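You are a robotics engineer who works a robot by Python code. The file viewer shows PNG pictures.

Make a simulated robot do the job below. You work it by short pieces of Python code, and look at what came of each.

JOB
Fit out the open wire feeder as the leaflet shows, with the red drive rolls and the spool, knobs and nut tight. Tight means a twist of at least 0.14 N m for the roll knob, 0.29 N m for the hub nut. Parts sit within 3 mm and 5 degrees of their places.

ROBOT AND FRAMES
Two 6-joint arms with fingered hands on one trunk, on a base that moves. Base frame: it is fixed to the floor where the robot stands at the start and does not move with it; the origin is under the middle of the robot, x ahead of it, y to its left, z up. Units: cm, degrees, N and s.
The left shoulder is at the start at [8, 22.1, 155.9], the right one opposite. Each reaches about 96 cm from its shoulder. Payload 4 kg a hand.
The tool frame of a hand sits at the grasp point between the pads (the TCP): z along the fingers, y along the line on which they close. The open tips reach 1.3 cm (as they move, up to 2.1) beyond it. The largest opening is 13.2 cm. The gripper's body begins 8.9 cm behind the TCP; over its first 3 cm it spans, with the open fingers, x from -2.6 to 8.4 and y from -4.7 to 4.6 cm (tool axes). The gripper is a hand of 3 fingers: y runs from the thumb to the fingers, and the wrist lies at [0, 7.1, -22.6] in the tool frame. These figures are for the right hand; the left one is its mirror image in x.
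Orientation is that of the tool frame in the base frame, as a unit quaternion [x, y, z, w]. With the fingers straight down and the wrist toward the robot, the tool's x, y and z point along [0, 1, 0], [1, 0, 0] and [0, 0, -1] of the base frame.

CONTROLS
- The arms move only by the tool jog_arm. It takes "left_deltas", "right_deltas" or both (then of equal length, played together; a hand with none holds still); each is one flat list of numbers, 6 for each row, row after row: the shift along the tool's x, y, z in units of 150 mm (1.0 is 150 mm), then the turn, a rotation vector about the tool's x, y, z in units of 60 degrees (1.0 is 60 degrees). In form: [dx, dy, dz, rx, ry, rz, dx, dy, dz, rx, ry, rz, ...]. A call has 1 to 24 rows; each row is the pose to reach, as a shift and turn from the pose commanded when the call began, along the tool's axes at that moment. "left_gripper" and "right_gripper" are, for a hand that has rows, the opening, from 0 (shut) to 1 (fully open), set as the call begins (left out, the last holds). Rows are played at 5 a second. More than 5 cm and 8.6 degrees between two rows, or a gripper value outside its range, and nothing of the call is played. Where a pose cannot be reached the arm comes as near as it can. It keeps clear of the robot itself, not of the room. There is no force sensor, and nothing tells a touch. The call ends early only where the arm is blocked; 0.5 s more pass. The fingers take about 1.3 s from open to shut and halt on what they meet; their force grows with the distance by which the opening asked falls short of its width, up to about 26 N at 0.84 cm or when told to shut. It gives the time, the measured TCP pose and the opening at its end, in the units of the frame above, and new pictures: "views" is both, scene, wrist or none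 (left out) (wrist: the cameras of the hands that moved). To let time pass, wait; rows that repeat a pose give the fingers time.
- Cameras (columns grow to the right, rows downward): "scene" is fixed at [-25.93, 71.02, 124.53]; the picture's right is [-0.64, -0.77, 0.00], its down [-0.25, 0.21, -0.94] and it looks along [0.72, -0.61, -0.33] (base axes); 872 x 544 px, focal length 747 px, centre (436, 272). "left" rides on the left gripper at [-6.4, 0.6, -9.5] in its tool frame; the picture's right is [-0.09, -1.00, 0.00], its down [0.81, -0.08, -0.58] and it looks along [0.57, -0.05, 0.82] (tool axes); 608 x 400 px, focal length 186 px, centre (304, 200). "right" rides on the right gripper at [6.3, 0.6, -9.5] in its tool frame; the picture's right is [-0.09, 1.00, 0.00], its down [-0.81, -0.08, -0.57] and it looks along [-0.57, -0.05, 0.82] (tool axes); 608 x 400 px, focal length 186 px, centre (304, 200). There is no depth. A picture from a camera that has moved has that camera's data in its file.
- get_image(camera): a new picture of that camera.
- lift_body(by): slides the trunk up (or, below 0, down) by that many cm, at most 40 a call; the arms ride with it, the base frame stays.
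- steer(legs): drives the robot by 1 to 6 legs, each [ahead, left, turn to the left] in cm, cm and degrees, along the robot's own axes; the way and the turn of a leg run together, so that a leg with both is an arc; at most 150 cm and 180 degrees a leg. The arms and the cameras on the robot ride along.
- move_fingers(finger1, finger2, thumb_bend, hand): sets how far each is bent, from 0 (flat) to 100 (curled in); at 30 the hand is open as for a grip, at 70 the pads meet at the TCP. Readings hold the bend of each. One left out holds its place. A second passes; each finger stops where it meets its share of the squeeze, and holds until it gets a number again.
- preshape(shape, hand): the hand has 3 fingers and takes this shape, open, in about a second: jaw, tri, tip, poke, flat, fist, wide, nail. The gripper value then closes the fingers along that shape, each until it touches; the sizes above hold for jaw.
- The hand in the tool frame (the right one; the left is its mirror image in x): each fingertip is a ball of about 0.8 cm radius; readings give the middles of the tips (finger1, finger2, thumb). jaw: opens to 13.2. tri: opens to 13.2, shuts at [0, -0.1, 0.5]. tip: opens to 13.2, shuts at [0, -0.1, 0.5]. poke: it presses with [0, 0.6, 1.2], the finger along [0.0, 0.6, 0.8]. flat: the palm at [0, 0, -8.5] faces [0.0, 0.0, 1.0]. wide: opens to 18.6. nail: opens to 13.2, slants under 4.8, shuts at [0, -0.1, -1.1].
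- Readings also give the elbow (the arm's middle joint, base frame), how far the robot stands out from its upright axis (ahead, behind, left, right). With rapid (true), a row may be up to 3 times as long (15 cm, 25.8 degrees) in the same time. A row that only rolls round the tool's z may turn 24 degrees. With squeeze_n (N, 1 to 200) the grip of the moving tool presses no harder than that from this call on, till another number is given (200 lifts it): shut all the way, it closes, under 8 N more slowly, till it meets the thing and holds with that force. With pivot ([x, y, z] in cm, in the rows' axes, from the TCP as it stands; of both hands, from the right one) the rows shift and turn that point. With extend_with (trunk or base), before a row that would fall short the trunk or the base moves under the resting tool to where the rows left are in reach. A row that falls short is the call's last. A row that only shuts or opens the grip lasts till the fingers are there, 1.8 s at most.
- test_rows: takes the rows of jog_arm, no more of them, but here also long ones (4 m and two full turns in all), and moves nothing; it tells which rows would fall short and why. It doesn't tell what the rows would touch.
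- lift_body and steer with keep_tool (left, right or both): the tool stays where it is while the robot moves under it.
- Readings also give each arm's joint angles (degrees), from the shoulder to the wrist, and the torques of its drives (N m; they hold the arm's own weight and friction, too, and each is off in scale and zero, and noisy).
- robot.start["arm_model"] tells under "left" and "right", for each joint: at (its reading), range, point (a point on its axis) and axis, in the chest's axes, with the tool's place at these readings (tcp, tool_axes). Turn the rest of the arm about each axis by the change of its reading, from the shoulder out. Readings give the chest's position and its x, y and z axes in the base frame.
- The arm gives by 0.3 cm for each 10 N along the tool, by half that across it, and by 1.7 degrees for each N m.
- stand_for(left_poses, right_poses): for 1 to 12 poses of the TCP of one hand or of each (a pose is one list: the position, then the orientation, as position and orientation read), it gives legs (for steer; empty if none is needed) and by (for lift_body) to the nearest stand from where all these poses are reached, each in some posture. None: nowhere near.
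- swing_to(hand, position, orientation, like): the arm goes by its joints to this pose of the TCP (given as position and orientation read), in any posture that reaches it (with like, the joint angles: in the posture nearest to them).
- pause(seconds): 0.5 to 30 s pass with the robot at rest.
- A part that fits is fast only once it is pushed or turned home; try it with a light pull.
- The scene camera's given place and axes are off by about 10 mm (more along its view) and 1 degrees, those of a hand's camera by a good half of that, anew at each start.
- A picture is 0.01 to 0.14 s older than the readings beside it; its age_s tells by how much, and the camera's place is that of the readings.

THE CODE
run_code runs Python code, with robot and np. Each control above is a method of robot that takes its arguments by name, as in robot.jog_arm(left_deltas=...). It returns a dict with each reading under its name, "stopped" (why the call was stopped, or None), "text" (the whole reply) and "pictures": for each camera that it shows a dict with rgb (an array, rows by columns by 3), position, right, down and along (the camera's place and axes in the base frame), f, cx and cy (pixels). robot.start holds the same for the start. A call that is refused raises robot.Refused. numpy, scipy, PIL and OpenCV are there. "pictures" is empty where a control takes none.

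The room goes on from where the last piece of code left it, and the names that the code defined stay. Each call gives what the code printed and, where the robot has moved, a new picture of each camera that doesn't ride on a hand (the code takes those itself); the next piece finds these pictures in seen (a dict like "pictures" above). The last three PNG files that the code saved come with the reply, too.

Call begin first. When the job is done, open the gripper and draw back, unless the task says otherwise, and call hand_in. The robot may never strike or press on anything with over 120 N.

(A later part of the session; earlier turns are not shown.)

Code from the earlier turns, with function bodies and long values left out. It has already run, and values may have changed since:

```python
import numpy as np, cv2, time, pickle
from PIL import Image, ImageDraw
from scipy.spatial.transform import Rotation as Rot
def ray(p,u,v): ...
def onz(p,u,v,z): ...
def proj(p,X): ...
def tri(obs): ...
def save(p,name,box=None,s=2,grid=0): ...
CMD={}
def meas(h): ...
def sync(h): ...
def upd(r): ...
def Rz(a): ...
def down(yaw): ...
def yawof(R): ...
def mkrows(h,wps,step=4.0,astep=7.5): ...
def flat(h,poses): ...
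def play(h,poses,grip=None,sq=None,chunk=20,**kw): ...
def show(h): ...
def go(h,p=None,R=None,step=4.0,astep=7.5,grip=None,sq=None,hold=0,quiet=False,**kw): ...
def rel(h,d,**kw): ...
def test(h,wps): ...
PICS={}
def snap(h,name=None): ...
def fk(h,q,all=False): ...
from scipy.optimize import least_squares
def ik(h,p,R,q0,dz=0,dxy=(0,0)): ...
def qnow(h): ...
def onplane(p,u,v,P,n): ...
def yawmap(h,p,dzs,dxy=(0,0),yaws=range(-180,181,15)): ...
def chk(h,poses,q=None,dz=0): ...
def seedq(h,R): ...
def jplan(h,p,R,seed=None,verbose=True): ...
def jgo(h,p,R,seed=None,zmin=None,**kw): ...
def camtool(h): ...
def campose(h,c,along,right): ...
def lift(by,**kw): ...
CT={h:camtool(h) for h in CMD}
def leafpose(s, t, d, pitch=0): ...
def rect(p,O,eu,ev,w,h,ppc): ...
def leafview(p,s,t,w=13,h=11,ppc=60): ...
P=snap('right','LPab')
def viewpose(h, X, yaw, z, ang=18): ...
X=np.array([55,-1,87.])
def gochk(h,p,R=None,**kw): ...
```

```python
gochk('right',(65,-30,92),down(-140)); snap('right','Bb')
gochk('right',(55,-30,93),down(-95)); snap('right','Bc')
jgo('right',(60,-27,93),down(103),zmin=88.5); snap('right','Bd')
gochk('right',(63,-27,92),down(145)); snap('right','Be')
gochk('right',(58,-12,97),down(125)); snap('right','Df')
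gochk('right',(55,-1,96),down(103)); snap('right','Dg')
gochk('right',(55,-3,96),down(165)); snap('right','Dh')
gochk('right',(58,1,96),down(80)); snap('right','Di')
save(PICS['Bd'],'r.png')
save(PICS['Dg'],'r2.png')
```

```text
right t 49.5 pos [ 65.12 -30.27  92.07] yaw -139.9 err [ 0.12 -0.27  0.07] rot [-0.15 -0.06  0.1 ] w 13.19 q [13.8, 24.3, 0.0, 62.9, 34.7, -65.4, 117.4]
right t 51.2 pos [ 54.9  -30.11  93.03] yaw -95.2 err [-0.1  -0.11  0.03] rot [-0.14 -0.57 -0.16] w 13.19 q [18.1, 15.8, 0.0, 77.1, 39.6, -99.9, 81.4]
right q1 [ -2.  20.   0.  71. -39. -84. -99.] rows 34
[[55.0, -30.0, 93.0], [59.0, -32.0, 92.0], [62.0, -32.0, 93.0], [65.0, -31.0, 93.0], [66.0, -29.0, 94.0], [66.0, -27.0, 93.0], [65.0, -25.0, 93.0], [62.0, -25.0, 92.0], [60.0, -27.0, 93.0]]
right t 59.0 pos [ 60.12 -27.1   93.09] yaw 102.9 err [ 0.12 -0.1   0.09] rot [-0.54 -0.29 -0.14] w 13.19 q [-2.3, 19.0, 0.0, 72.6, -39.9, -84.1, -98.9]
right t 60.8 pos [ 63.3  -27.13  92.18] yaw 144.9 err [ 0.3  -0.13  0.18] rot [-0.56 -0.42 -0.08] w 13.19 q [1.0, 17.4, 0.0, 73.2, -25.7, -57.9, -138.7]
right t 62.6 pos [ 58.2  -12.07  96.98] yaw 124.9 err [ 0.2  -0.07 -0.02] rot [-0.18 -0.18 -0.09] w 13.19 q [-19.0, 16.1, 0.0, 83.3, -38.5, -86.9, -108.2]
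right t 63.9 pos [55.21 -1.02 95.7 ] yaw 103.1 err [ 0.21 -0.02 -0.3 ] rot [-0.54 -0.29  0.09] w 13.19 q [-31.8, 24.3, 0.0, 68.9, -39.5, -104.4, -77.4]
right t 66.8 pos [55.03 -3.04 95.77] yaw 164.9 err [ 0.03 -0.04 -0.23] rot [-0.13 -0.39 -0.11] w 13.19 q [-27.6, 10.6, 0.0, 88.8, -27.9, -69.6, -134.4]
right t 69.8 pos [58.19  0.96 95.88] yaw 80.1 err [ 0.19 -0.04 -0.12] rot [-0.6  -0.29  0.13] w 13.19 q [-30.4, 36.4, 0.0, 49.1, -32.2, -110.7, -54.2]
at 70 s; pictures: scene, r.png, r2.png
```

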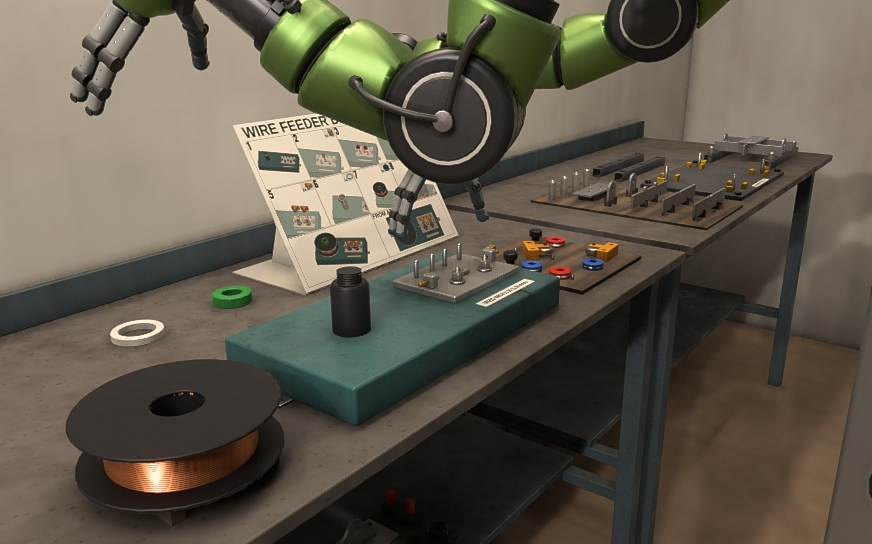

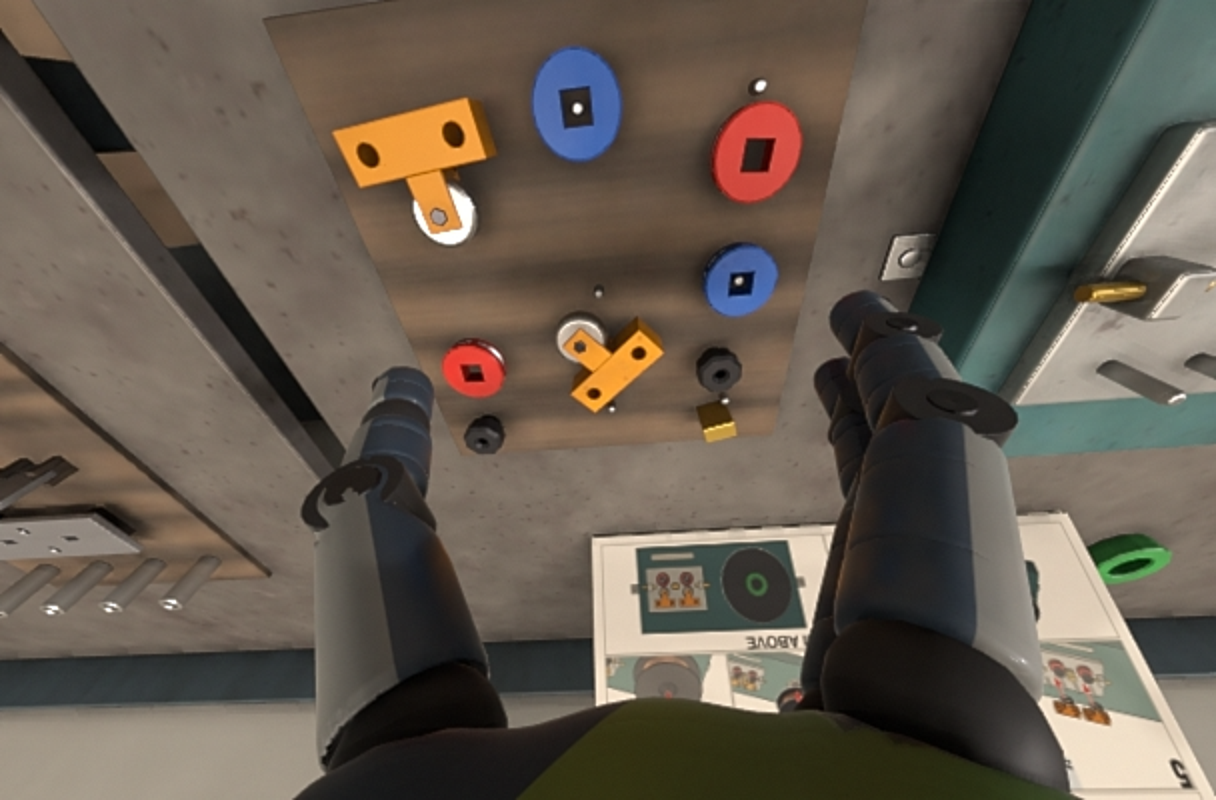

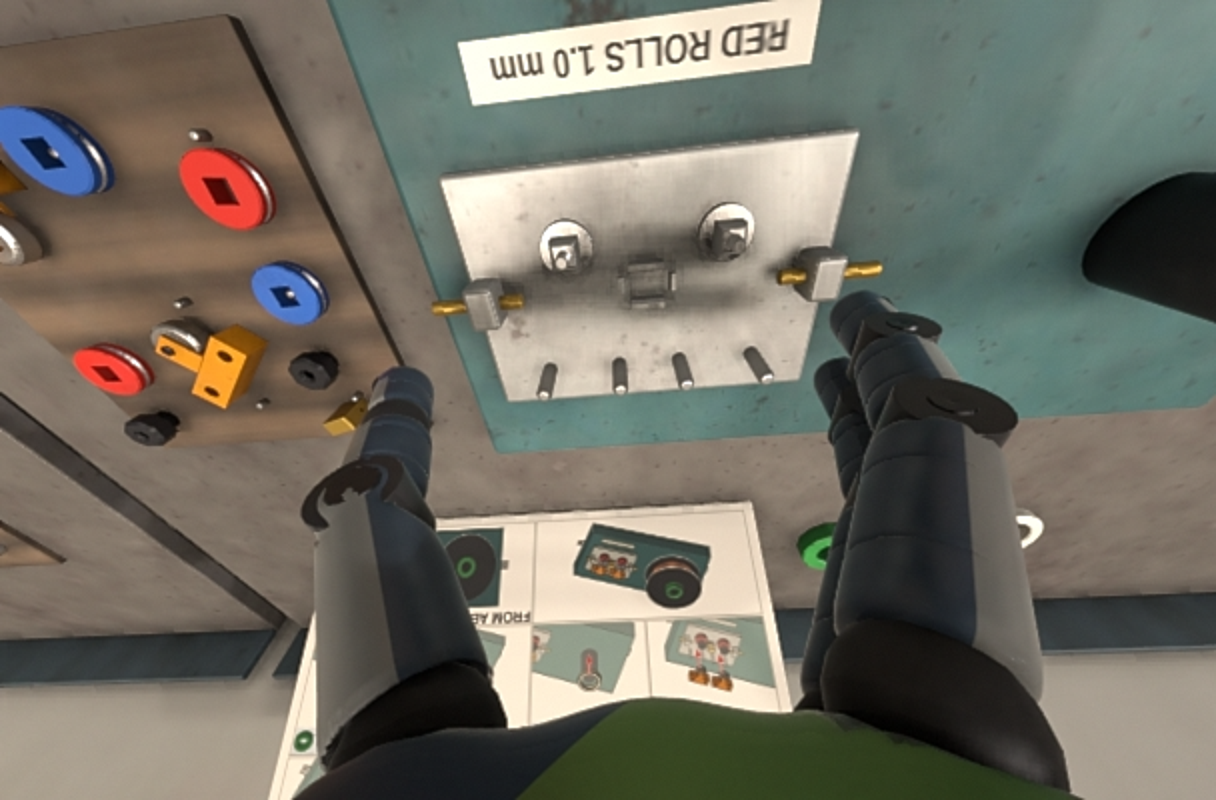

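```python
lib4=r'''
CAL={'right':np.zeros(6),'left':np.zeros(6)}
def fix(p,cal=None,d=None):
    """picture with corrected camera (cal: shift cm and turn deg in camera axes; d: world shift and turn)"""
    cal=CAL[p['cam']] if cal is None else cal
    raw=p.get('raw',p)
    Rc=np.array([raw['right'],raw['down'],raw['along']],float).T
    U,_,Vt=np.linalg.svd(Rc); Rc=U@Vt
    pos=np.array(raw['position'],float)+Rc@cal[:3]
    Rc=Rc@Rot.from_rotvec(np.radians(cal[3:6])).as_matrix()
    if d is not None:
        pos=pos+d[:3]; Rc=Rot.from_rotvec(np.radians(d[3:])).as_matrix()@Rc
    q=dict(p); q.update(position=pos,right=Rc[:,0],down=Rc[:,1],along=Rc[:,2],raw=raw); return q
def top(p,c,w,h,ppc,ang=0):
    """view from above of the level plane through c: up in the picture = heading ang"""
    f=np.array([np.cos(np.radians(ang)),np.sin(np.radians(ang)),0]); r=np.array([f[1],-f[0],0])
    return rect(p,np.array(c,float)+f*h/2-r*w/2,r,-f,w,h,ppc)
def topxy(c,w,h,ppc,ang,u,v):
    f=np.array([np.cos(np.radians(ang)),np.sin(np.radians(ang)),0]); r=np.array([f[1],-f[0],0])
    return np.array(c,float)+r*(u/ppc-w/2)-f*(v/ppc-h/2)
def masked(cam,uv,m=8):
    u,v=uv
    if not(m<u<608-m and m<v<345-m): return True
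    if cam=='left': u=608-u
    if 150-m<u<255+m and v>180-m and not(v<225-m and (u<178-m or u>222+m)): return True
    if 400-m<u<535+m and v>142-m: return True
    return False
def gray(a): return cv2.cvtColor(a,cv2.COLOR_RGB2GRAY).astype(np.float32)
def match(ref,p,X,size=2.4,srch=0.8,ppc=20):
    T=cv2.GaussianBlur(top(ref,X,size,size,ppc),(0,0),1.0); I=cv2.GaussianBlur(top(p,X,size+2*srch,size+2*srch,ppc),(0,0),1.0)
    M=cv2.matchTemplate(I,T,cv2.TM_CCOEFF_NORMED); j,i=np.unravel_index(M.argmax(),M.shape)
    if not(0<i<M.shape[1]-1 and 0<j<M.shape[0]-1): return None,0
    sp=lambda a,b,c:(a-c)/(2*(a-2*b+c))
    di=i+sp(*M[j,i-1:i+2])-(M.shape[1]-1)/2; dj=j+sp(*M[j-1:j+2,i])-(M.shape[0]-1)/2
    return proj(p,np.array(X)+[-dj/ppc,-di/ppc,0]),M.max()
def ba(obs,PTS,names,cam,sp=0.12,sr=0.2,fixcal=False,fixpts=()):
    pn=[k for k in PTS if sum(o[1]==k for o in obs)>=2 and k not in fixpts]
    obs=[o for o in obs if o[1] in pn or o[1] in fixpts]
    byv={n:[o for o in obs if o[0]==n] for n in names}
    def un(x): return (CAL[cam] if fixcal else x[:6]),x[6:6+6*len(names)].reshape(-1,6),dict(PTS,**dict(zip(pn,x[6+6*len(names):].reshape(-1,3))))
    def f(x,only=False):
        cal,D,P=un(x); res=[]
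        for n,d in zip(names,D):
            if byv[n]: res.append((proj(fix(PICS[n],cal,d),np.array([P[o[1]] for o in byv[n]]))-np.array([o[2] for o in byv[n]])).ravel()/0.3)
        res=np.concatenate(res)
        if only: return res*0.3
        res=np.sign(res)*np.sqrt(2*4*(np.sqrt(1+res**2/4)-1))
        return np.r_[res,(D/np.array([sp]*3+[sr]*3)).ravel(),x[:6]/np.array([.6]*3+[.8]*3)]
    x0=np.r_[CAL[cam],np.zeros(6*len(names)),np.array([PTS[k] for k in pn]).ravel()]
    s=least_squares(f,x0,max_nfev=25)
    cal,D,P=un(s.x); e=f(s.x,True)
    sd=np.sqrt(np.diag(np.linalg.inv(s.jac.T@s.jac)))
    print('n',len(e)//2,'rms px',np.sqrt((e**2).mean()).round(2),'med',np.median(abs(e)).round(2),'cal',cal,'sd',sd[:6])
    return cal,dict(zip(names,D)),P
'''
open('lib4.py','w').write(lib4); exec(lib4)
man={'labTL':('D-77',518,406,'Dg',811,64),'labTR':('D-77',713,390,'Dg',471,105),'labBR':('D-77',712,412,'Dg',458,42),
'P1':('D-77',463,234,'Dg',768,377),'P2':('D-77',555,224,'Dg',686,385),'P3':('D-77',633,216,'Dg',620,390),'P4':('D-77',730,206,'Dg',544,395),
'plFL':('D-77',402,178,'Dg',800,380),'plFR':('D-77',785,133,'Dg',508,402),'plNR':('D-77',752,366,'Dg',441,180),'plNL':('D-77',478,390,'Dg',858,131),
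'red1':('Ba',525,411,'Bd',757,155),'blue1':('Ba',500,320,'Bd',741,284),'blue2':('Ba',656,431,'Bd',577,107),'red2':('Ba',849,194,'Bd',472,373),
'A1':('Ba',605,246,'Bd',639,353),'A2':('Ba',674,168,'Bd',593,393),'B1':('Ba',744,427,'Bd',453,133),'B2':('Ba',812,419,'Bd',368,155),'knob1':('Ba',483,210,'Bd',720,373),
'Ar':('Ba',683,258,'Bd',580,346),'Br':('Ba',782,385,'Bd',438,216)}
PTS={}
for k,(a,u,v,b,s,t) in man.items():
    PTS[k],e=tri([(PICS[a],u/2,v/2),(PICS[b],s/2,t/2)]); print(k,PTS[k],e)
```

```text
labTL [45.86  4.77 86.38] [0.345, 0.345]
labTR [48.7  -7.97 85.97] [0.267, 0.267]
labBR [46.88 -8.4  85.9 ] [0.331, 0.331]
P1 [57.15  6.31 89.95] [0.333, 0.333]
P2 [58.08  2.57 90.09] [0.348, 0.348]
P3 [58.81 -0.5  90.13] [0.351, 0.351]
P4 [59.67 -4.15 90.14] [0.399, 0.399]
plFL [58.53  9.65 87.29] [0.33, 0.33]
plFR [62.38 -6.49 87.43] [0.324, 0.324]
plNR [51.41 -9.13 87.2 ] [0.363, 0.363]
plNL [47.6   6.95 87.5 ] [0.325, 0.325]
red1 [ 53.54 -21.92  82.98] [0.374, 0.374]
blue1 [ 59.1  -20.65  82.86] [0.348, 0.348]
blue2 [ 52.94 -29.91  82.78] [0.408, 0.408]
red2 [ 66.71 -35.16  83.09] [0.351, 0.351]
A1 [ 63.5  -25.4   83.71] [0.386, 0.386]
A2 [ 66.67 -27.68  83.69] [0.378, 0.378]
B1 [ 54.5  -34.89  83.42] [0.337, 0.337]
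B2 [ 55.75 -38.5   83.62] [0.293, 0.293]
knob1 [ 64.21 -20.3   83.47] [0.312, 0.312]
Ar [ 63.49 -28.77  83.87] [0.406, 0.406]
Br [ 57.78 -35.8   83.7 ] [0.306, 0.306]
at 70 s; pictures: none, as the robot has not moved
```

```python
names=['D-77','Da','Db','Dc','Dd','De','Df','Dg','Dh','Di','Ba','Bb','Bc','Bd','Be']
obs=[]
for k,(a,u,v,b,s,t) in man.items(): obs+=[(a,k,np.array([u/2,v/2])),(b,k,np.array([s/2,t/2]))]
cal,DV,PTS=ba(obs,PTS,['D-77','Dg','Ba','Bd'],'right'); CAL['right']=cal
for n in names: DV.setdefault(n,np.zeros(6))
PTS['labBL']=PTS['labTL']+PTS['labBR']-PTS['labTR']
PTS['txt1']=0.3*PTS['labTL']+0.2*PTS['labTR']+0.3*PTS['labBL']+0.2*PTS['labBR']+(PTS['labTL']-PTS['labTR'])*0.15
PTS['txt2']=0.2*PTS['labTL']+0.3*PTS['labTR']+0.2*PTS['labBL']+0.3*PTS['labBR']-(PTS['labTL']-PTS['labTR'])*0.15
def quality(p,X):
    uv=proj(p,X); d=X-p['position']
    if d@p['along']<=0 or masked(p['cam'],uv): return 0
    J=np.array([proj(p,X+[.1,0,0])-uv,proj(p,X+[0,.1,0])-uv])*10
    return np.linalg.svd(J)[1][1]
SZ={k:(1.0 if k[0]=='P' else 1.5 if k[0] in 'AB' else 2.2 if k[:3] in('red','blu') else 2.0) for k in PTS}
def gather(PTS,names,DV,SZ,srch,thr=0.8,qmin=5):
    obs=[]; F={n:fix(PICS[n],None,DV.get(n)) for n in names}
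    for k,X in PTS.items():
        Q={n:quality(F[n],X) for n in names}
        steep=lambda n:(F[n]['position']-X)[2]/np.linalg.norm(F[n]['position']-X)
        ref=max(names,key=lambda n:(Q[n]>0)*(steep(n)**4)*min(Q[n],12))
        if Q[ref]<qmin: continue
        obs.append((ref,k,proj(F[ref],X)))
        for n in names:
            if n==ref or Q[n]<qmin: continue
            uv,sc=match(F[ref],F[n],X,SZ.get(k,2.0),srch)
            if uv is not None and sc>thr: obs.append((n,k,uv))
    return obs
use={k:v for k,v in PTS.items() if k[0]!='P' and k not in('knob1','Ar','Br','blue1','blue2')}
for it,sr in enumerate([0.8,0.4,0.3]):
    obs=gather(use,names,DV,SZ,sr)
    cal,DV,use=ba(obs,use,names,'right'); CAL['right']=cal
for k in use: print(k,use[k],sum(o[1]==k for o in obs))
for n in names: print(n,DV[n],sum(o[0]==n for o in obs))
```

```text
n 44 rms px 0.17 med 0.04 cal [-0.4  -0.01 -0.   -0.46  0.08  0.2 ] sd [0.13 0.46 0.54 0.18 0.48 0.65]
n 113 rms px 0.3 med 0.08 cal [-0.47 -0.11 -0.04 -0.56  0.03  0.58] sd [0.04 0.35 0.49 0.11 0.11 0.14]
n 113 rms px 0.12 med 0.05 cal [-0.44 -0.14 -0.07 -0.66 -0.07  0.59] sd [0.04 0.35 0.49 0.1  0.11 0.14]
n 113 rms px 0.14 med 0.07 cal [-0.46 -0.14 -0.07 -0.69 -0.01  0.57] sd [0.04 0.35 0.49 0.1  0.11 0.14]
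labTL [45.79  4.97 86.21] 6
labTR [48.79 -7.97 86.27] 10
labBR [46.99 -8.34 86.28] 9
plFL [58.47  9.56 87.33] 7
plFR [62.42 -6.48 87.3 ] 8
plNR [51.37 -9.12 87.32] 12
plNL [47.58  7.23 87.33] 5
red1 [ 53.59 -21.9   83.25] 10
red2 [ 66.57 -35.12  83.24] 6
A1 [ 63.6  -25.42  84.02] 9
A2 [ 66.69 -27.66  84.02] 7
B1 [ 54.48 -34.68  83.99] 4
B2 [ 55.71 -38.28  84.04] 2
labBL [44.14  4.5  86.26] 4
txt1 [45.61  1.53 86.24] 7
txt2 [47.   -4.77 86.26] 7
D-77 [ 0.09 -0.04 -0.06  0.13  0.01 -0.06] 11
Da [ 0.03  0.06 -0.04  0.03 -0.04  0.04] 9
Db [ 0.    0.06 -0.   -0.08  0.04 -0.03] 8
Dc [-0.05  0.01 -0.   -0.06 -0.02  0.02] 5
Dd [-0.04 -0.04 -0.03  0.06  0.04 -0.06] 11
De [-0.03 -0.04  0.09  0.01  0.12  0.  ] 8
Df [-0.03  0.09 -0.11 -0.05  0.01  0.04] 12
Dg [-0.07  0.08  0.05 -0.    0.08 -0.07] 10
Dh [ 0.02 -0.08  0.05 -0.06 -0.06 -0.05] 5
Di [ 0.01 -0.03 -0.1  -0.03  0.09  0.02] 6
Ba [ 0.03 -0.02  0.01 -0.02 -0.06 -0.05] 8
Bb [-0.04 -0.   -0.    0.    0.03  0.05] 3
Bc [ 0.03  0.04  0.02  0.02 -0.03 -0.02] 4
Bd [ 0.01 -0.09  0.07  0.25 -0.12  0.16] 7
Be [ 0.04  0.    0.06  0.03 -0.01 -0.03] 6
at 70 s; pictures: none, as the robot has not moved
```

```python
PTS.update(use)
def F(n): return fix(PICS[n],None,DV.get(n))
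def circ(im,p,c,r,box,s,col=(0,255,0),n=None):
    d=ImageDraw.Draw(im); c=np.array(c,float)
    if n is None: n=np.array([0,0,1.])
    a=np.cross(n,[1,0,0.01]); a/=np.linalg.norm(a); b=np.cross(n,a); b/=np.linalg.norm(b)
    th=np.linspace(0,2*np.pi,49); uv=(proj(p,c+r*(np.outer(np.cos(th),a)+np.outer(np.sin(th),b)))-box[:2])*s
    d.line([tuple(x) for x in uv],fill=col)
P=fix(PICS['Dg']); st=P['st']; t=np.array(st['right_position']); R=Rot.from_quat(st['right_orientation'])
box=np.array([150,120,480,240]); im=save(P,'a.png',box,4)
for ft in [[1.2,7.43,.47],[-1.2,7.43,.47],[0,-7.49,.41]]:
    c=t+R.apply(ft); circ(im,P,c,0.8,box,4,n=(c-P['position'])/np.linalg.norm(c-P['position']))
im.save('a.png')
e1=(PTS['plFL']-PTS['plFR']+PTS['plNL']-PTS['plNR']); e2=(PTS['plFL']-PTS['plNL']+PTS['plFR']-PTS['plNR'])
print(np.degrees(np.arctan2(e1[1],e1[0]))-90,np.degrees(np.arctan2(e2[1],e2[0])),np.linalg.norm(e1)/2,np.linalg.norm(e2)/2)
C=(PTS['plFL']+PTS['plFR']+PTS['plNL']+PTS['plNR'])/4; print(C)
ims=[top(F(n),C,18,13,38,13.4) for n in ['D-77','Da','Dg','Dh']]
save(np.vstack([np.hstack(ims[:2]),np.hstack(ims[2:])]),'b.png',s=1)
```

```text
13.423482800037092 12.748841845137573 16.652806801409035 11.249281558265793
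[54.96  0.3  87.32]
at 70 s; pictures: a.png, b.png
```

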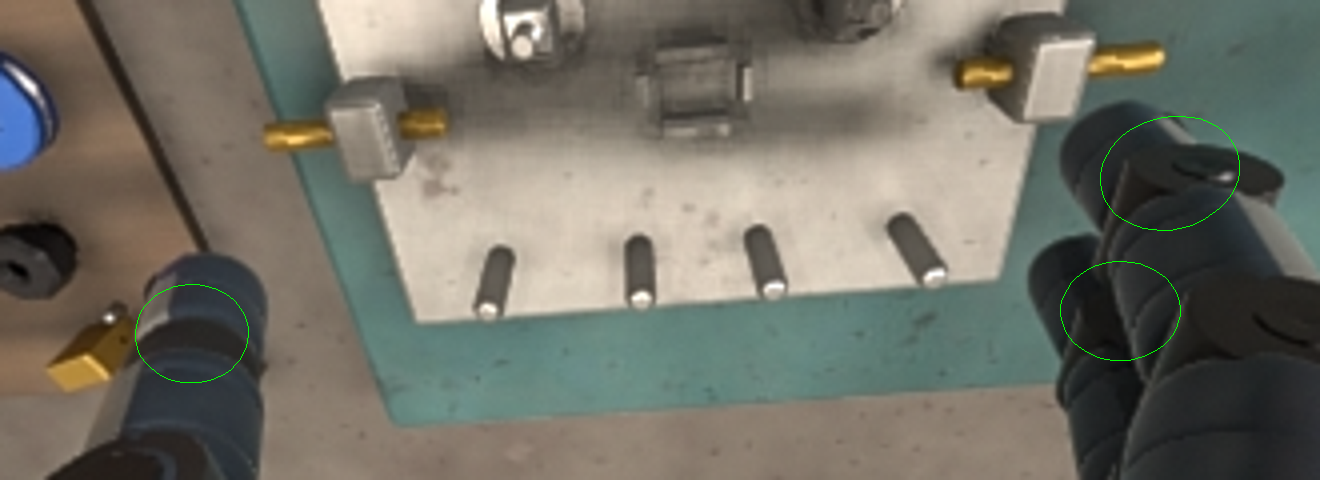

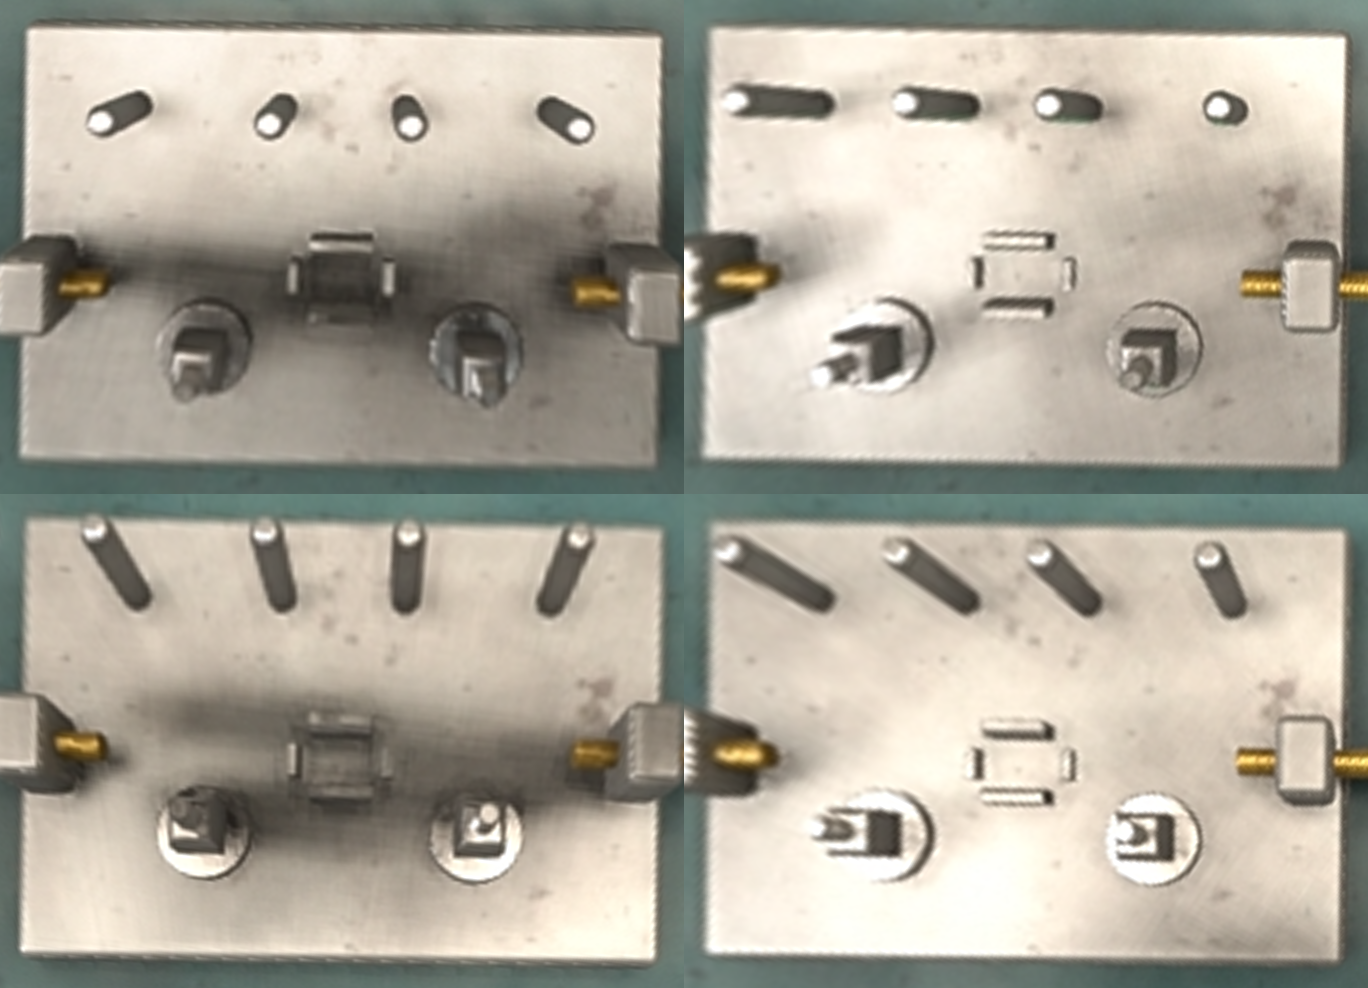

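```python
ANG=13.2
ef=np.array([np.cos(np.radians(ANG)),np.sin(np.radians(ANG)),0]); el=np.array([-ef[1],ef[0],0]); ez=np.array([0,0,1.])
def tilt(R,fwd=0,left=0): return Rot.from_rotvec(-el*np.radians(fwd)+ef*np.radians(left))*R
seq=[('Ta',(56,0,95),tilt(down(103),35)),('Tb',(55,-3,98),tilt(down(120),15,30)),('Tc',(56,0,98),tilt(down(120),15,-22)),('Td',(52,-1,95),tilt(down(150),20))]
q=qnow('right')
for n,p,R in seq:
    q,e=ik('right',p,R,q); print(n,q.round(0),round(e,2))
```

```text
Ta [-37.   7.   0.  85. -50. -83. -51.] 0.0
Tb [-17.   7.   0.  96. -11. -79. -96.] 0.0
Tc [-42.  21.   0.  69. -66. -96. -78.] 0.0
Td [-36.   0.   0.  95. -49. -65. -99.] 0.0
at 70 s; pictures: none, as the robot has not moved
```

```python
gochk('right',(56,0,97),down(103))
for n,p,R in seq:
    gochk('right',p,R); snap('right',n)
save(PICS['Ta'],'r.png')
gochk('right',(57,-12,99),down(120))
gochk('right',(64,-24,90),tilt(down(110),30)); snap('right','Te')
save(PICS['Te'],'r2.png')
```

```text
right t 71.1 pos [56.07 -0.21 96.99] yaw 103.2 err [ 0.07 -0.21 -0.01] rot [-0.43 -0.28  0.21] w 13.19 q [-32.0, 26.3, 0.0, 67.8, -39.5, -105.2, -77.9]
right t 72.7 pos [56.02 -0.06 94.83] yaw 102.8 err [ 0.02 -0.06 -0.17] rot [-0.41 -0.07 -0.25] w 13.19 q [-37.8, 6.8, 0.0, 85.1, -50.9, -83.9, -49.9]
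right t 74.3 pos [55.   -2.98 97.88] yaw 125.3 err [ 0.    0.02 -0.12] rot [-0.19 -0.64 -0.07] w 13.19 q [-17.1, 5.7, 0.0, 96.9, -11.9, -78.3, -95.0]
right t 76.4 pos [56.1  -0.01 97.93] yaw 117.9 err [ 0.1  -0.01 -0.07] rot [-0.21 -0.47 -0.03] w 13.19 q [-42.7, 20.3, 0.0, 69.4, -66.0, -96.7, -77.9]
right t 78.0 pos [52.1  -1.21 94.94] yaw 147.9 err [ 0.1  -0.21 -0.06] rot [-0.23 -0.4  -0.3 ] w 13.19 q [-36.7, -0.3, 0.0, 95.0, -49.5, -65.0, -98.2]
right t 79.6 pos [ 57.14 -12.3   98.92] yaw 120.1 err [ 0.14 -0.3  -0.08] rot [-0.3  -0.2   0.13] w 13.19 q [-19.5, 15.6, 0.0, 87.2, -39.6, -92.8, -106.1]
right t 81.2 pos [ 63.74 -23.97  90.06] yaw 109.2 err [-0.26  0.03  0.06] rot [-0.12 -0.46  0.11] w 13.19 q [-3.0, 7.2, 0.0, 77.5, -44.2, -52.0, -78.1]
at 81 s; pictures: scene, r.png, r2.png
```

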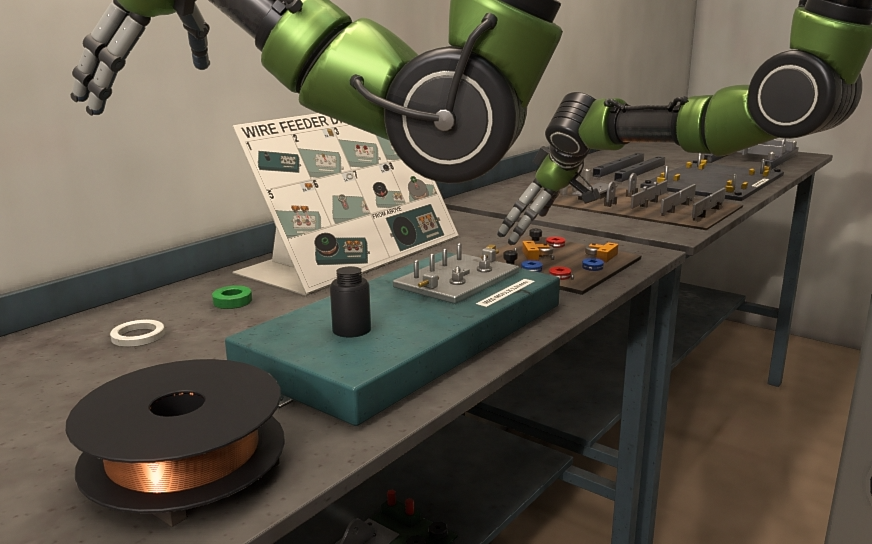

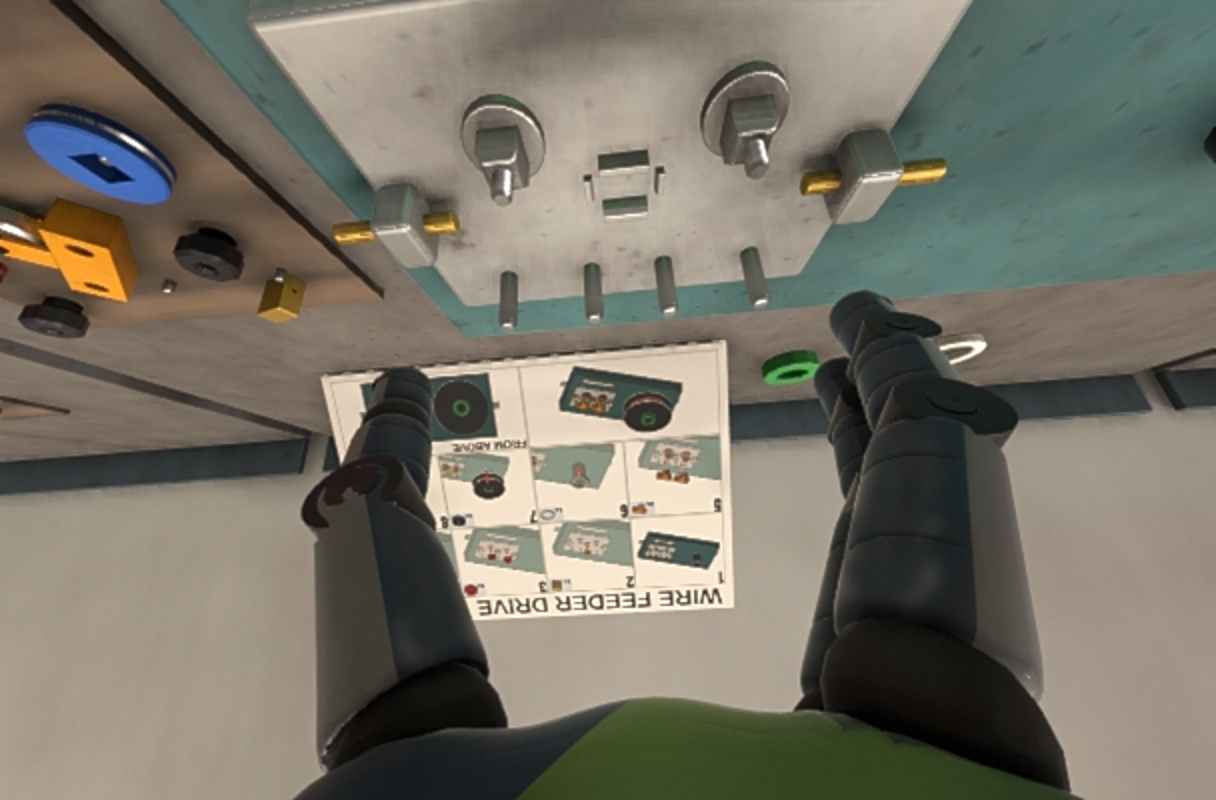

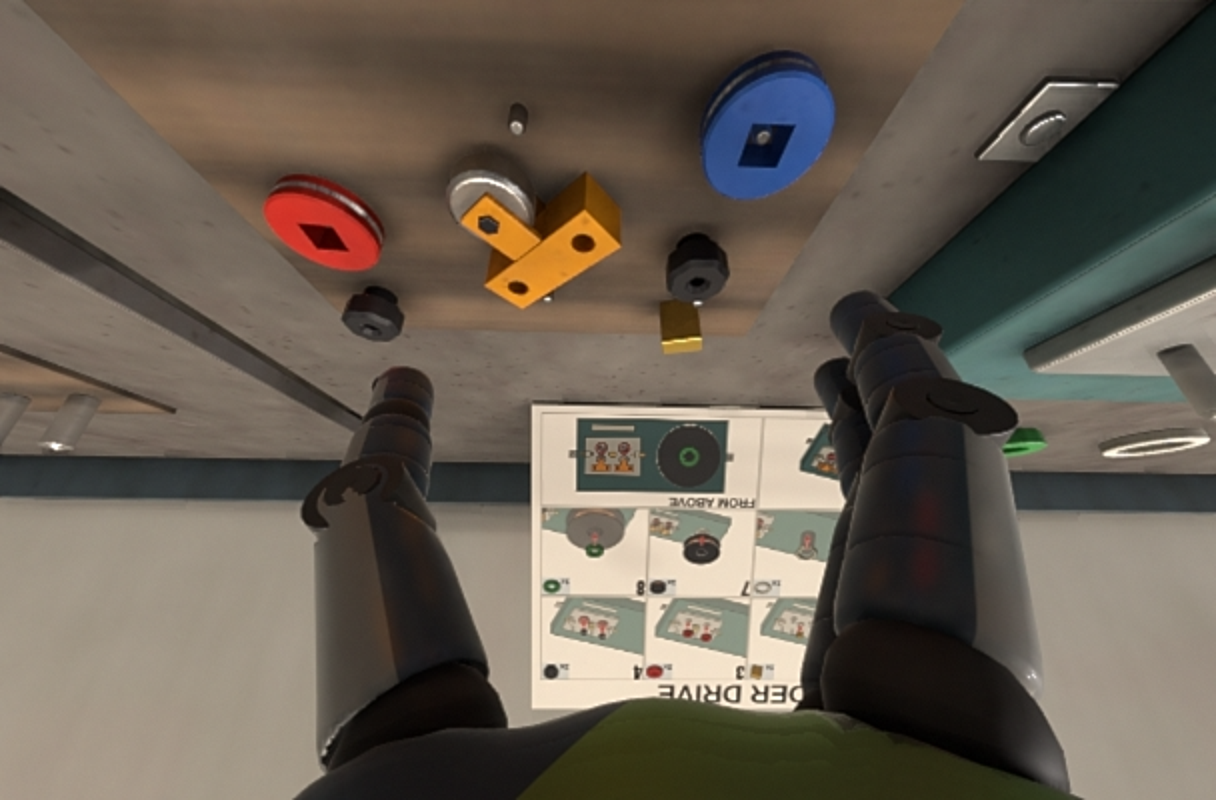

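```python
names2=names+['Ta','Tb','Tc','Td','Te']
def W(a,b,z): return np.r_[(C+a*ef+b*el)[:2],z]
def loc(X): return np.array([(X-C)@ef,(X-C)@el,X[2]])
use['st1']=topxy(C,18,13,38,13.4,595,205); use['st2']=topxy(C,18,13,38,13.4,325,135)
def spots(n,c,w,h,nmax,pref,excl=None):
    im=cv2.GaussianBlur(gray(top(F(n),c,w,h,15,ANG)),(0,0),1.5)
    m=np.zeros(im.shape,np.uint8); m[15:-15,15:-15]=255
    pts=cv2.goodFeaturesToTrack(im,nmax,0.05,25,mask=m,blockSize=7)
    return {pref+str(i):topxy(c,w,h,15,ANG,*(q[0]+.5)) for i,q in enumerate(pts)}
use.update(spots('Dc',W(8.5,3,86.22),5,3,3,'fa'))
use.update(spots('D-77',W(4,13,86.22),7,12,5,'fb'))
for it,sr in enumerate([0.8,0.4,0.3]):
    obs=gather(use,names2,DV,SZ,sr,thr=0.82)
    cal,DV,use=ba(obs,use,names2,'right',sp=0.08,sr=0.15); CAL['right']=cal
for k in use: print(k,use[k],sum(o[1]==k for o in obs))
for n in names2: print(n,DV[n],sum(o[0]==n for o in obs))
```

```text
n 133 rms px 0.15 med 0.08 cal [-0.46  0.31 -0.74 -0.65 -0.02  0.57] sd [0.03 0.07 0.09 0.08 0.08 0.09]
n 134 rms px 0.17 med 0.1 cal [-0.46  0.28 -0.7  -0.64 -0.01  0.57] sd [0.03 0.07 0.08 0.08 0.08 0.08]
n 138 rms px 0.17 med 0.09 cal [-0.46  0.27 -0.7  -0.67 -0.02  0.57] sd [0.03 0.07 0.08 0.08 0.08 0.08]
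labTL [45.79  4.97 86.21] 1
labTR [48.79 -7.99 86.95] 2
labBR [46.97 -8.36 87.  ] 9
plFL [58.42  9.59 88.01] 7
plFR [62.46 -6.51 88.06] 12
plNR [51.32 -9.11 88.04] 14
plNL [47.24  7.48 87.99] 7
red1 [ 53.55 -21.88  83.99] 10
red2 [ 66.6  -35.14  83.98] 7
A1 [ 63.59 -25.47  84.77] 10
A2 [ 66.69 -27.69  84.77] 8
B1 [ 54.47 -34.65  84.75] 4
B2 [ 55.71 -38.29  84.78] 3
labBL [44.16  4.49 86.97] 4
txt1 [45.58  1.51 86.95] 8
txt2 [46.96 -4.73 86.97] 8
st1 [57.58 -5.85 88.17] 5
st2 [57.77  1.49 88.19] 9
fa0 [62.47  4.05 86.22] 1
fa1 [62.37  6.22 86.22] 1
fb0 [52.77  9.69 89.2 ] 3
fb1 [54.19 12.51 86.22] 1
fb2 [57.57 16.46 86.22] 1
fb3 [52.15 13.02 86.78] 5
fb4 [59.5  17.21 86.94] 3
D-77 [ 0.07 -0.02 -0.04  0.09 -0.   -0.06] 14
Da [ 0.02  0.08 -0.04  0.04 -0.04  0.05] 9
Db [-0.02  0.05 -0.01 -0.06  0.07 -0.04] 8
Dc [-0.02  0.01  0.04 -0.02 -0.02 -0.02] 9
Dd [-0.05 -0.04  0.    0.07  0.06 -0.05] 14
De [-0.04 -0.05  0.09 -0.01  0.12 -0.02] 8
Df [-0.02  0.06 -0.1  -0.01 -0.03  0.08] 10
Dg [-0.07  0.09  0.03 -0.08  0.04 -0.02] 10
Dh [ 0.03 -0.07  0.07 -0.08 -0.06 -0.04] 5
Di [-0.02 -0.05 -0.06  0.01  0.01  0.14] 9
Ba [ 0.02 -0.05  0.02 -0.03 -0.05 -0.05] 7
Bb [-0.03 -0.01  0.03 -0.02  0.06  0.08] 4
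Bc [ 0.01  0.02  0.02  0.02 -0.01 -0.02] 4
Bd [ 0.05 -0.08  0.07  0.17 -0.13  0.16] 7
Be [ 0.05 -0.01  0.06  0.03 -0.06  0.01] 6
Ta [ 0.01  0.04 -0.06  0.09  0.08  0.  ] 2
Tb [ 0.06  0.01 -0.08 -0.04 -0.01 -0.12] 3
Tc [-0.06 -0.01  0.03  0.02  0.11 -0.12] 5
Td [ 0.1  -0.04 -0.06 -0.04  0.03 -0.02] 6
Te [-0.08  0.08 -0.02  0.03  0.06  0.04] 3
at 81 s; pictures: none, as the robot has not moved
```

```python
for k in ['fa0','fa1','fb1','fb2']: use[k][2]=86.97
for k in ['fb0','fb3']: use.pop(k)
use['labTL'][2]=86.97
for it,sr in enumerate([0.4,0.3]):
    obs=gather(use,names2,DV,SZ,sr,thr=0.82)
    cal,DV,use=ba(obs,use,names2,'right',sp=0.08,sr=0.15); CAL['right']=cal
C=(use['plFL']+use['plFR']+use['plNL']+use['plNR'])/4; print(C)
for k in use: print(k,loc(use[k]),sum(o[1]==k for o in obs))
P=fix(PICS['Dg']); st=P['st']; t=np.array(st['right_position']); R=Rot.from_quat(st['right_orientation'])
box=np.array([150,120,480,240]); im=save(P,'a.png',box,4)
for ft in [[1.2,7.43,.47],[-1.2,7.43,.47],[0,-7.49,.41]]:
    c=t+R.apply(ft); circ(im,P,c,0.8,box,4,n=(c-P['position'])/np.linalg.norm(c-P['position']))
im.save('a.png')
print('cam in tool',R.inv().apply(P['position']-t))
save(PICS['Ta'],'b.png',(220,20,410,175),7,grid=10)
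save(PICS['Td'],'c.png',s=2)
```

```text
n 128 rms px 0.15 med 0.08 cal [-0.46  0.27 -0.71 -0.67 -0.02  0.57] sd [0.03 0.07 0.08 0.08 0.08 0.08]
n 129 rms px 0.15 med 0.08 cal [-0.45  0.28 -0.71 -0.67 -0.02  0.56] sd [0.03 0.07 0.08 0.08 0.08 0.08]
[54.85  0.36 88.04]
labTL [-7.77  6.56 86.97] 1
labTR [-7.81 -6.76 86.96] 2
labBR [-9.68 -6.69 87.  ] 9
plFL [ 5.54  8.14 88.05] 7
plFR [ 5.87 -8.45 88.08] 12
plNR [-5.62 -8.39 88.05] 14
plNL [-5.79  8.7  88.  ] 7
red1 [ -6.36 -21.32  84.  ] 10
red2 [  3.35 -37.23  84.  ] 7
A1 [  2.6  -27.16  84.78] 10
A2 [  5.11 -30.02  84.78] 8
B1 [ -8.38 -33.98  84.75] 4
B2 [ -7.99 -37.83  84.79] 2
labBL [-9.45  6.44 86.98] 4
txt1 [-8.76  3.25 86.95] 8
txt2 [-8.85 -3.11 86.98] 8
st1 [ 1.25 -6.62 88.19] 4
st2 [ 3.12  0.45 88.23] 10
fa0 [ 8.26  1.85 86.97] 1
fa1 [ 8.66  3.98 86.97] 1
fb1 [ 2.13 11.98 86.97] 1
fb2 [ 6.33 15.05 86.97] 1
fb4 [ 8.37 15.33 86.98] 3
cam in tool [  6.53   0.02 -10.1 ]
at 81 s; pictures: a.png, b.png, c.png
```

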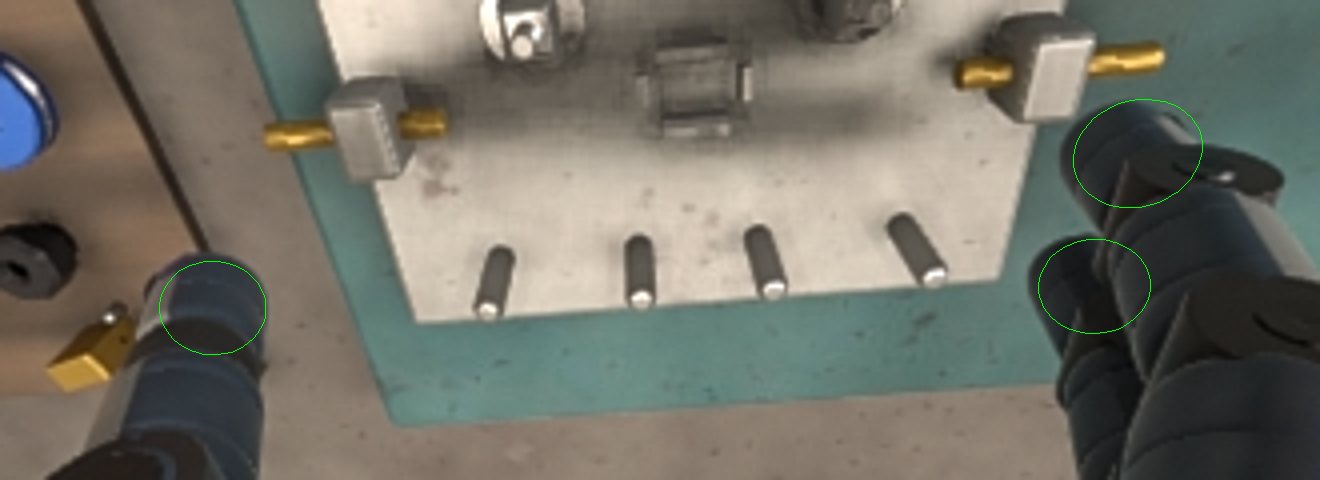

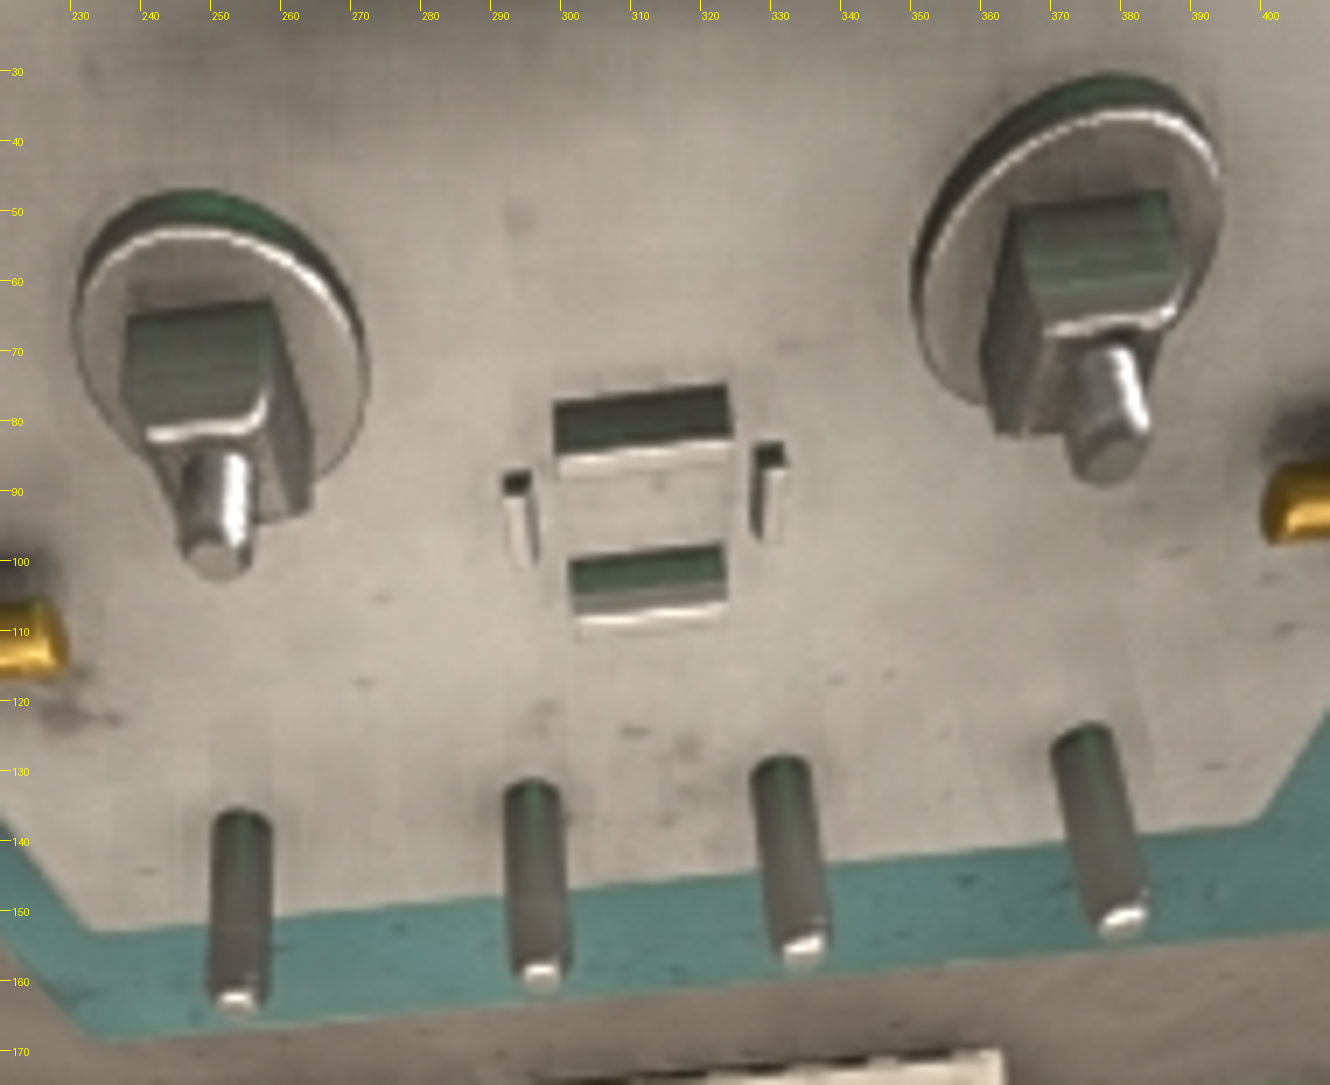

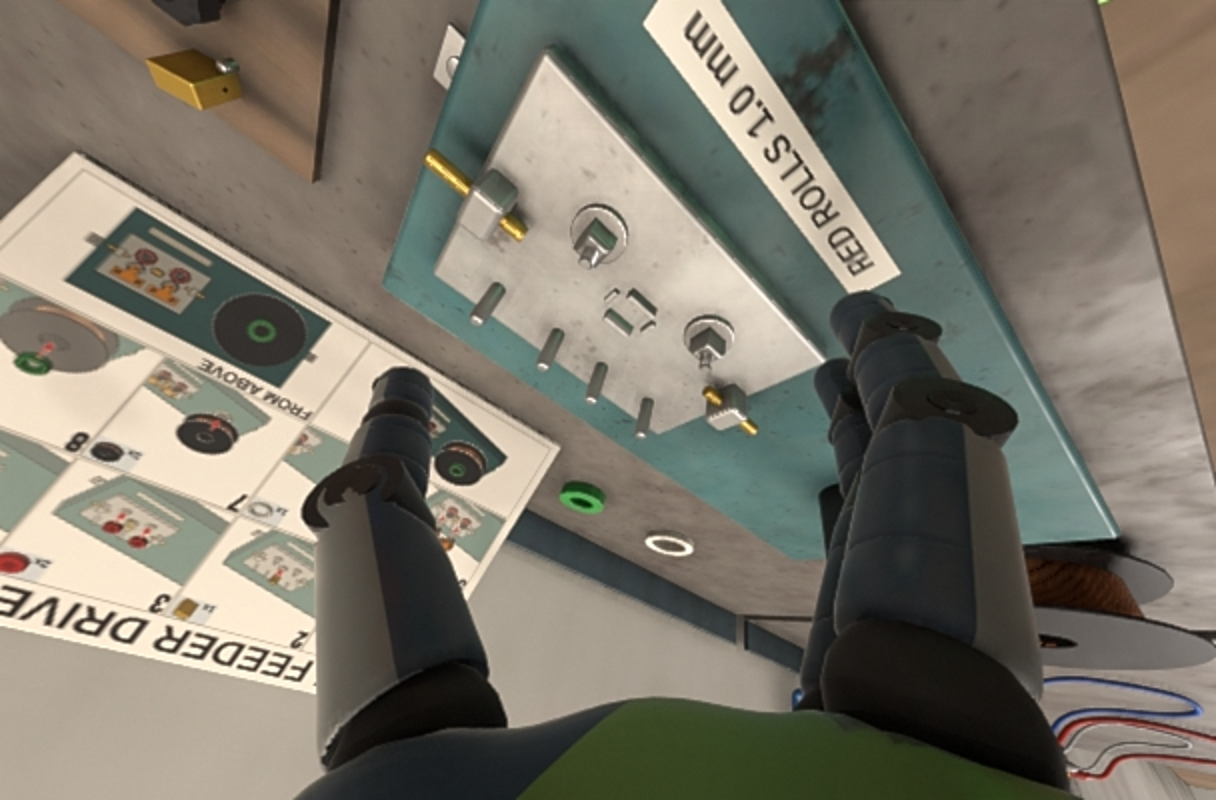

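```python
def blob(p,X,r=0.45,ppc=40):
    im=gray(top(p,X,2*r,2*r,ppc)); lo,hi=np.percentile(im,15),im.max()
    w=np.clip(im-(lo+0.7*(hi-lo)),0,None); n=im.shape[0]
    yy,xx=np.mgrid[:n,:n]+.5; w=w*(np.hypot(xx-n/2,yy-n/2)<n/2)
    return proj(p,topxy(X,2*r,2*r,ppc,0,(w*xx).sum()/w.sum(),(w*yy).sum()/w.sum()))
PIN={}
for k in ['P1','P2','P3','P4']:
    X=PTS[k].copy(); X[2]=91.1
    for it in range(3):
        ob=[(F(n),*blob(F(n),X,0.45 if it==0 else 0.33)) for n in ['D-77','Da','Dc','Dd','De','Dh','Dg']]
        X,e=tri(ob)
    PIN[k]=X; print(k,X,loc(X),e)
d=PIN['P1']-PIN['P4']; print(np.degrees(np.arctan2(d[1],d[0]))-90)
lib5=r'''
def ring(c,r,n=32,ph=0):
    th=np.linspace(0,2*np.pi,n+1)+np.radians(ph); return np.array(c,float)+r*np.c_[np.cos(th),np.sin(th),0*th]
def sq(c,a,b,ang):
    f=np.array([np.cos(np.radians(ang)),np.sin(np.radians(ang)),0]); l=np.array([-f[1],f[0],0])
    return np.array([np.array(c,float)+f*a/2*i+l*b/2*j for i,j in [(1,1),(1,-1),(-1,-1),(-1,1),(1,1)]])
def boxw(c,a,b,ang,z0,z1):
    A=sq([c[0],c[1],z0],a,b,ang); B=sq([c[0],c[1],z1],a,b,ang); return [A,B]+[np.array([A[i],B[i]]) for i in range(4)]
def vcam(p,X,half,N=440,up=(0,0,1)):
    """virtual upright camera at p's place, aimed at X, showing +-half cm"""
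    o=np.array(p['position']); a=np.array(X,float)-o; D=np.linalg.norm(a); a/=D
    r=np.cross(a,up); r/=np.linalg.norm(r); dn=np.cross(a,r)
    q=dict(position=o,along=a,right=r,down=dn,f=N/2/half*D,cx=N/2,cy=N/2)
    q['rgb']=rect(p,np.array(X)-half*r-half*dn,r,dn,2*half+1e-9,2*half+1e-9,N/2/half)[:N,:N]
    return q
def overlay(q,lines,col=(0,255,0),label=None):
    im=Image.fromarray(q['rgb']); d=ImageDraw.Draw(im)
    for L in lines: d.line([tuple(x) for x in proj(q,L)],fill=col)
    if label: d.text((4,4),label,fill=(255,255,0))
    return np.array(im)
def tiles(ims,name,cols=3):
    ims=list(ims)
    while len(ims)%cols: ims.append(np.zeros_like(ims[0]))
    Image.fromarray(np.vstack([np.hstack(ims[i:i+cols]) for i in range(0,len(ims),cols)])).save(name)
'''
open('lib5.py','w').write(lib5); exec(lib5)
def shaftm(a,b): return [ring(W(a,b,88.45),1.2),ring(W(a,b,90.7),0.25)]+boxw(W(a,b,0),1.2,1.2,ANG,88.45,89.6)
vs=['D-77','Da','Dg','Dh','Ta','Td']
tiles([overlay(vcam(F(n),W(-2.45,3.5,89.2),2.3),shaftm(-2.45,3.5),label=n) for n in vs],'a.png')
tiles([overlay(vcam(F(n),W(-2.45,-3.65,89.2),2.3),shaftm(-2.45,-3.65),label=n) for n in vs],'b.png')
tiles([overlay(vcam(F(n),W(-0.55,-0.05,88.2),2.3),[sq(W(-0.55,-0.05,88.05),1.4,2.1,ANG)],label=n) for n in vs],'c.png')
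```

```text
P1 [57.31  6.46 90.67] [ 3.78  5.38 90.67] [0.033, 0.052, 0.046, 0.037, 0.065, 0.069, 0.033]
P2 [58.14  2.7  90.7 ] [ 3.74  1.53 90.7 ] [0.039, 0.056, 0.072, 0.049, 0.083, 0.067, 0.047]
P3 [58.83 -0.42 90.67] [ 3.7  -1.66 90.67] [0.083, 0.026, 0.116, 0.061, 0.082, 0.06, 0.055]
P4 [59.68 -4.16 90.67] [ 3.67 -5.5  90.67] [0.086, 0.023, 0.055, 0.051, 0.079, 0.064, 0.023]
12.582501289219024
at 81 s; pictures: a.png, b.png, c.png
```

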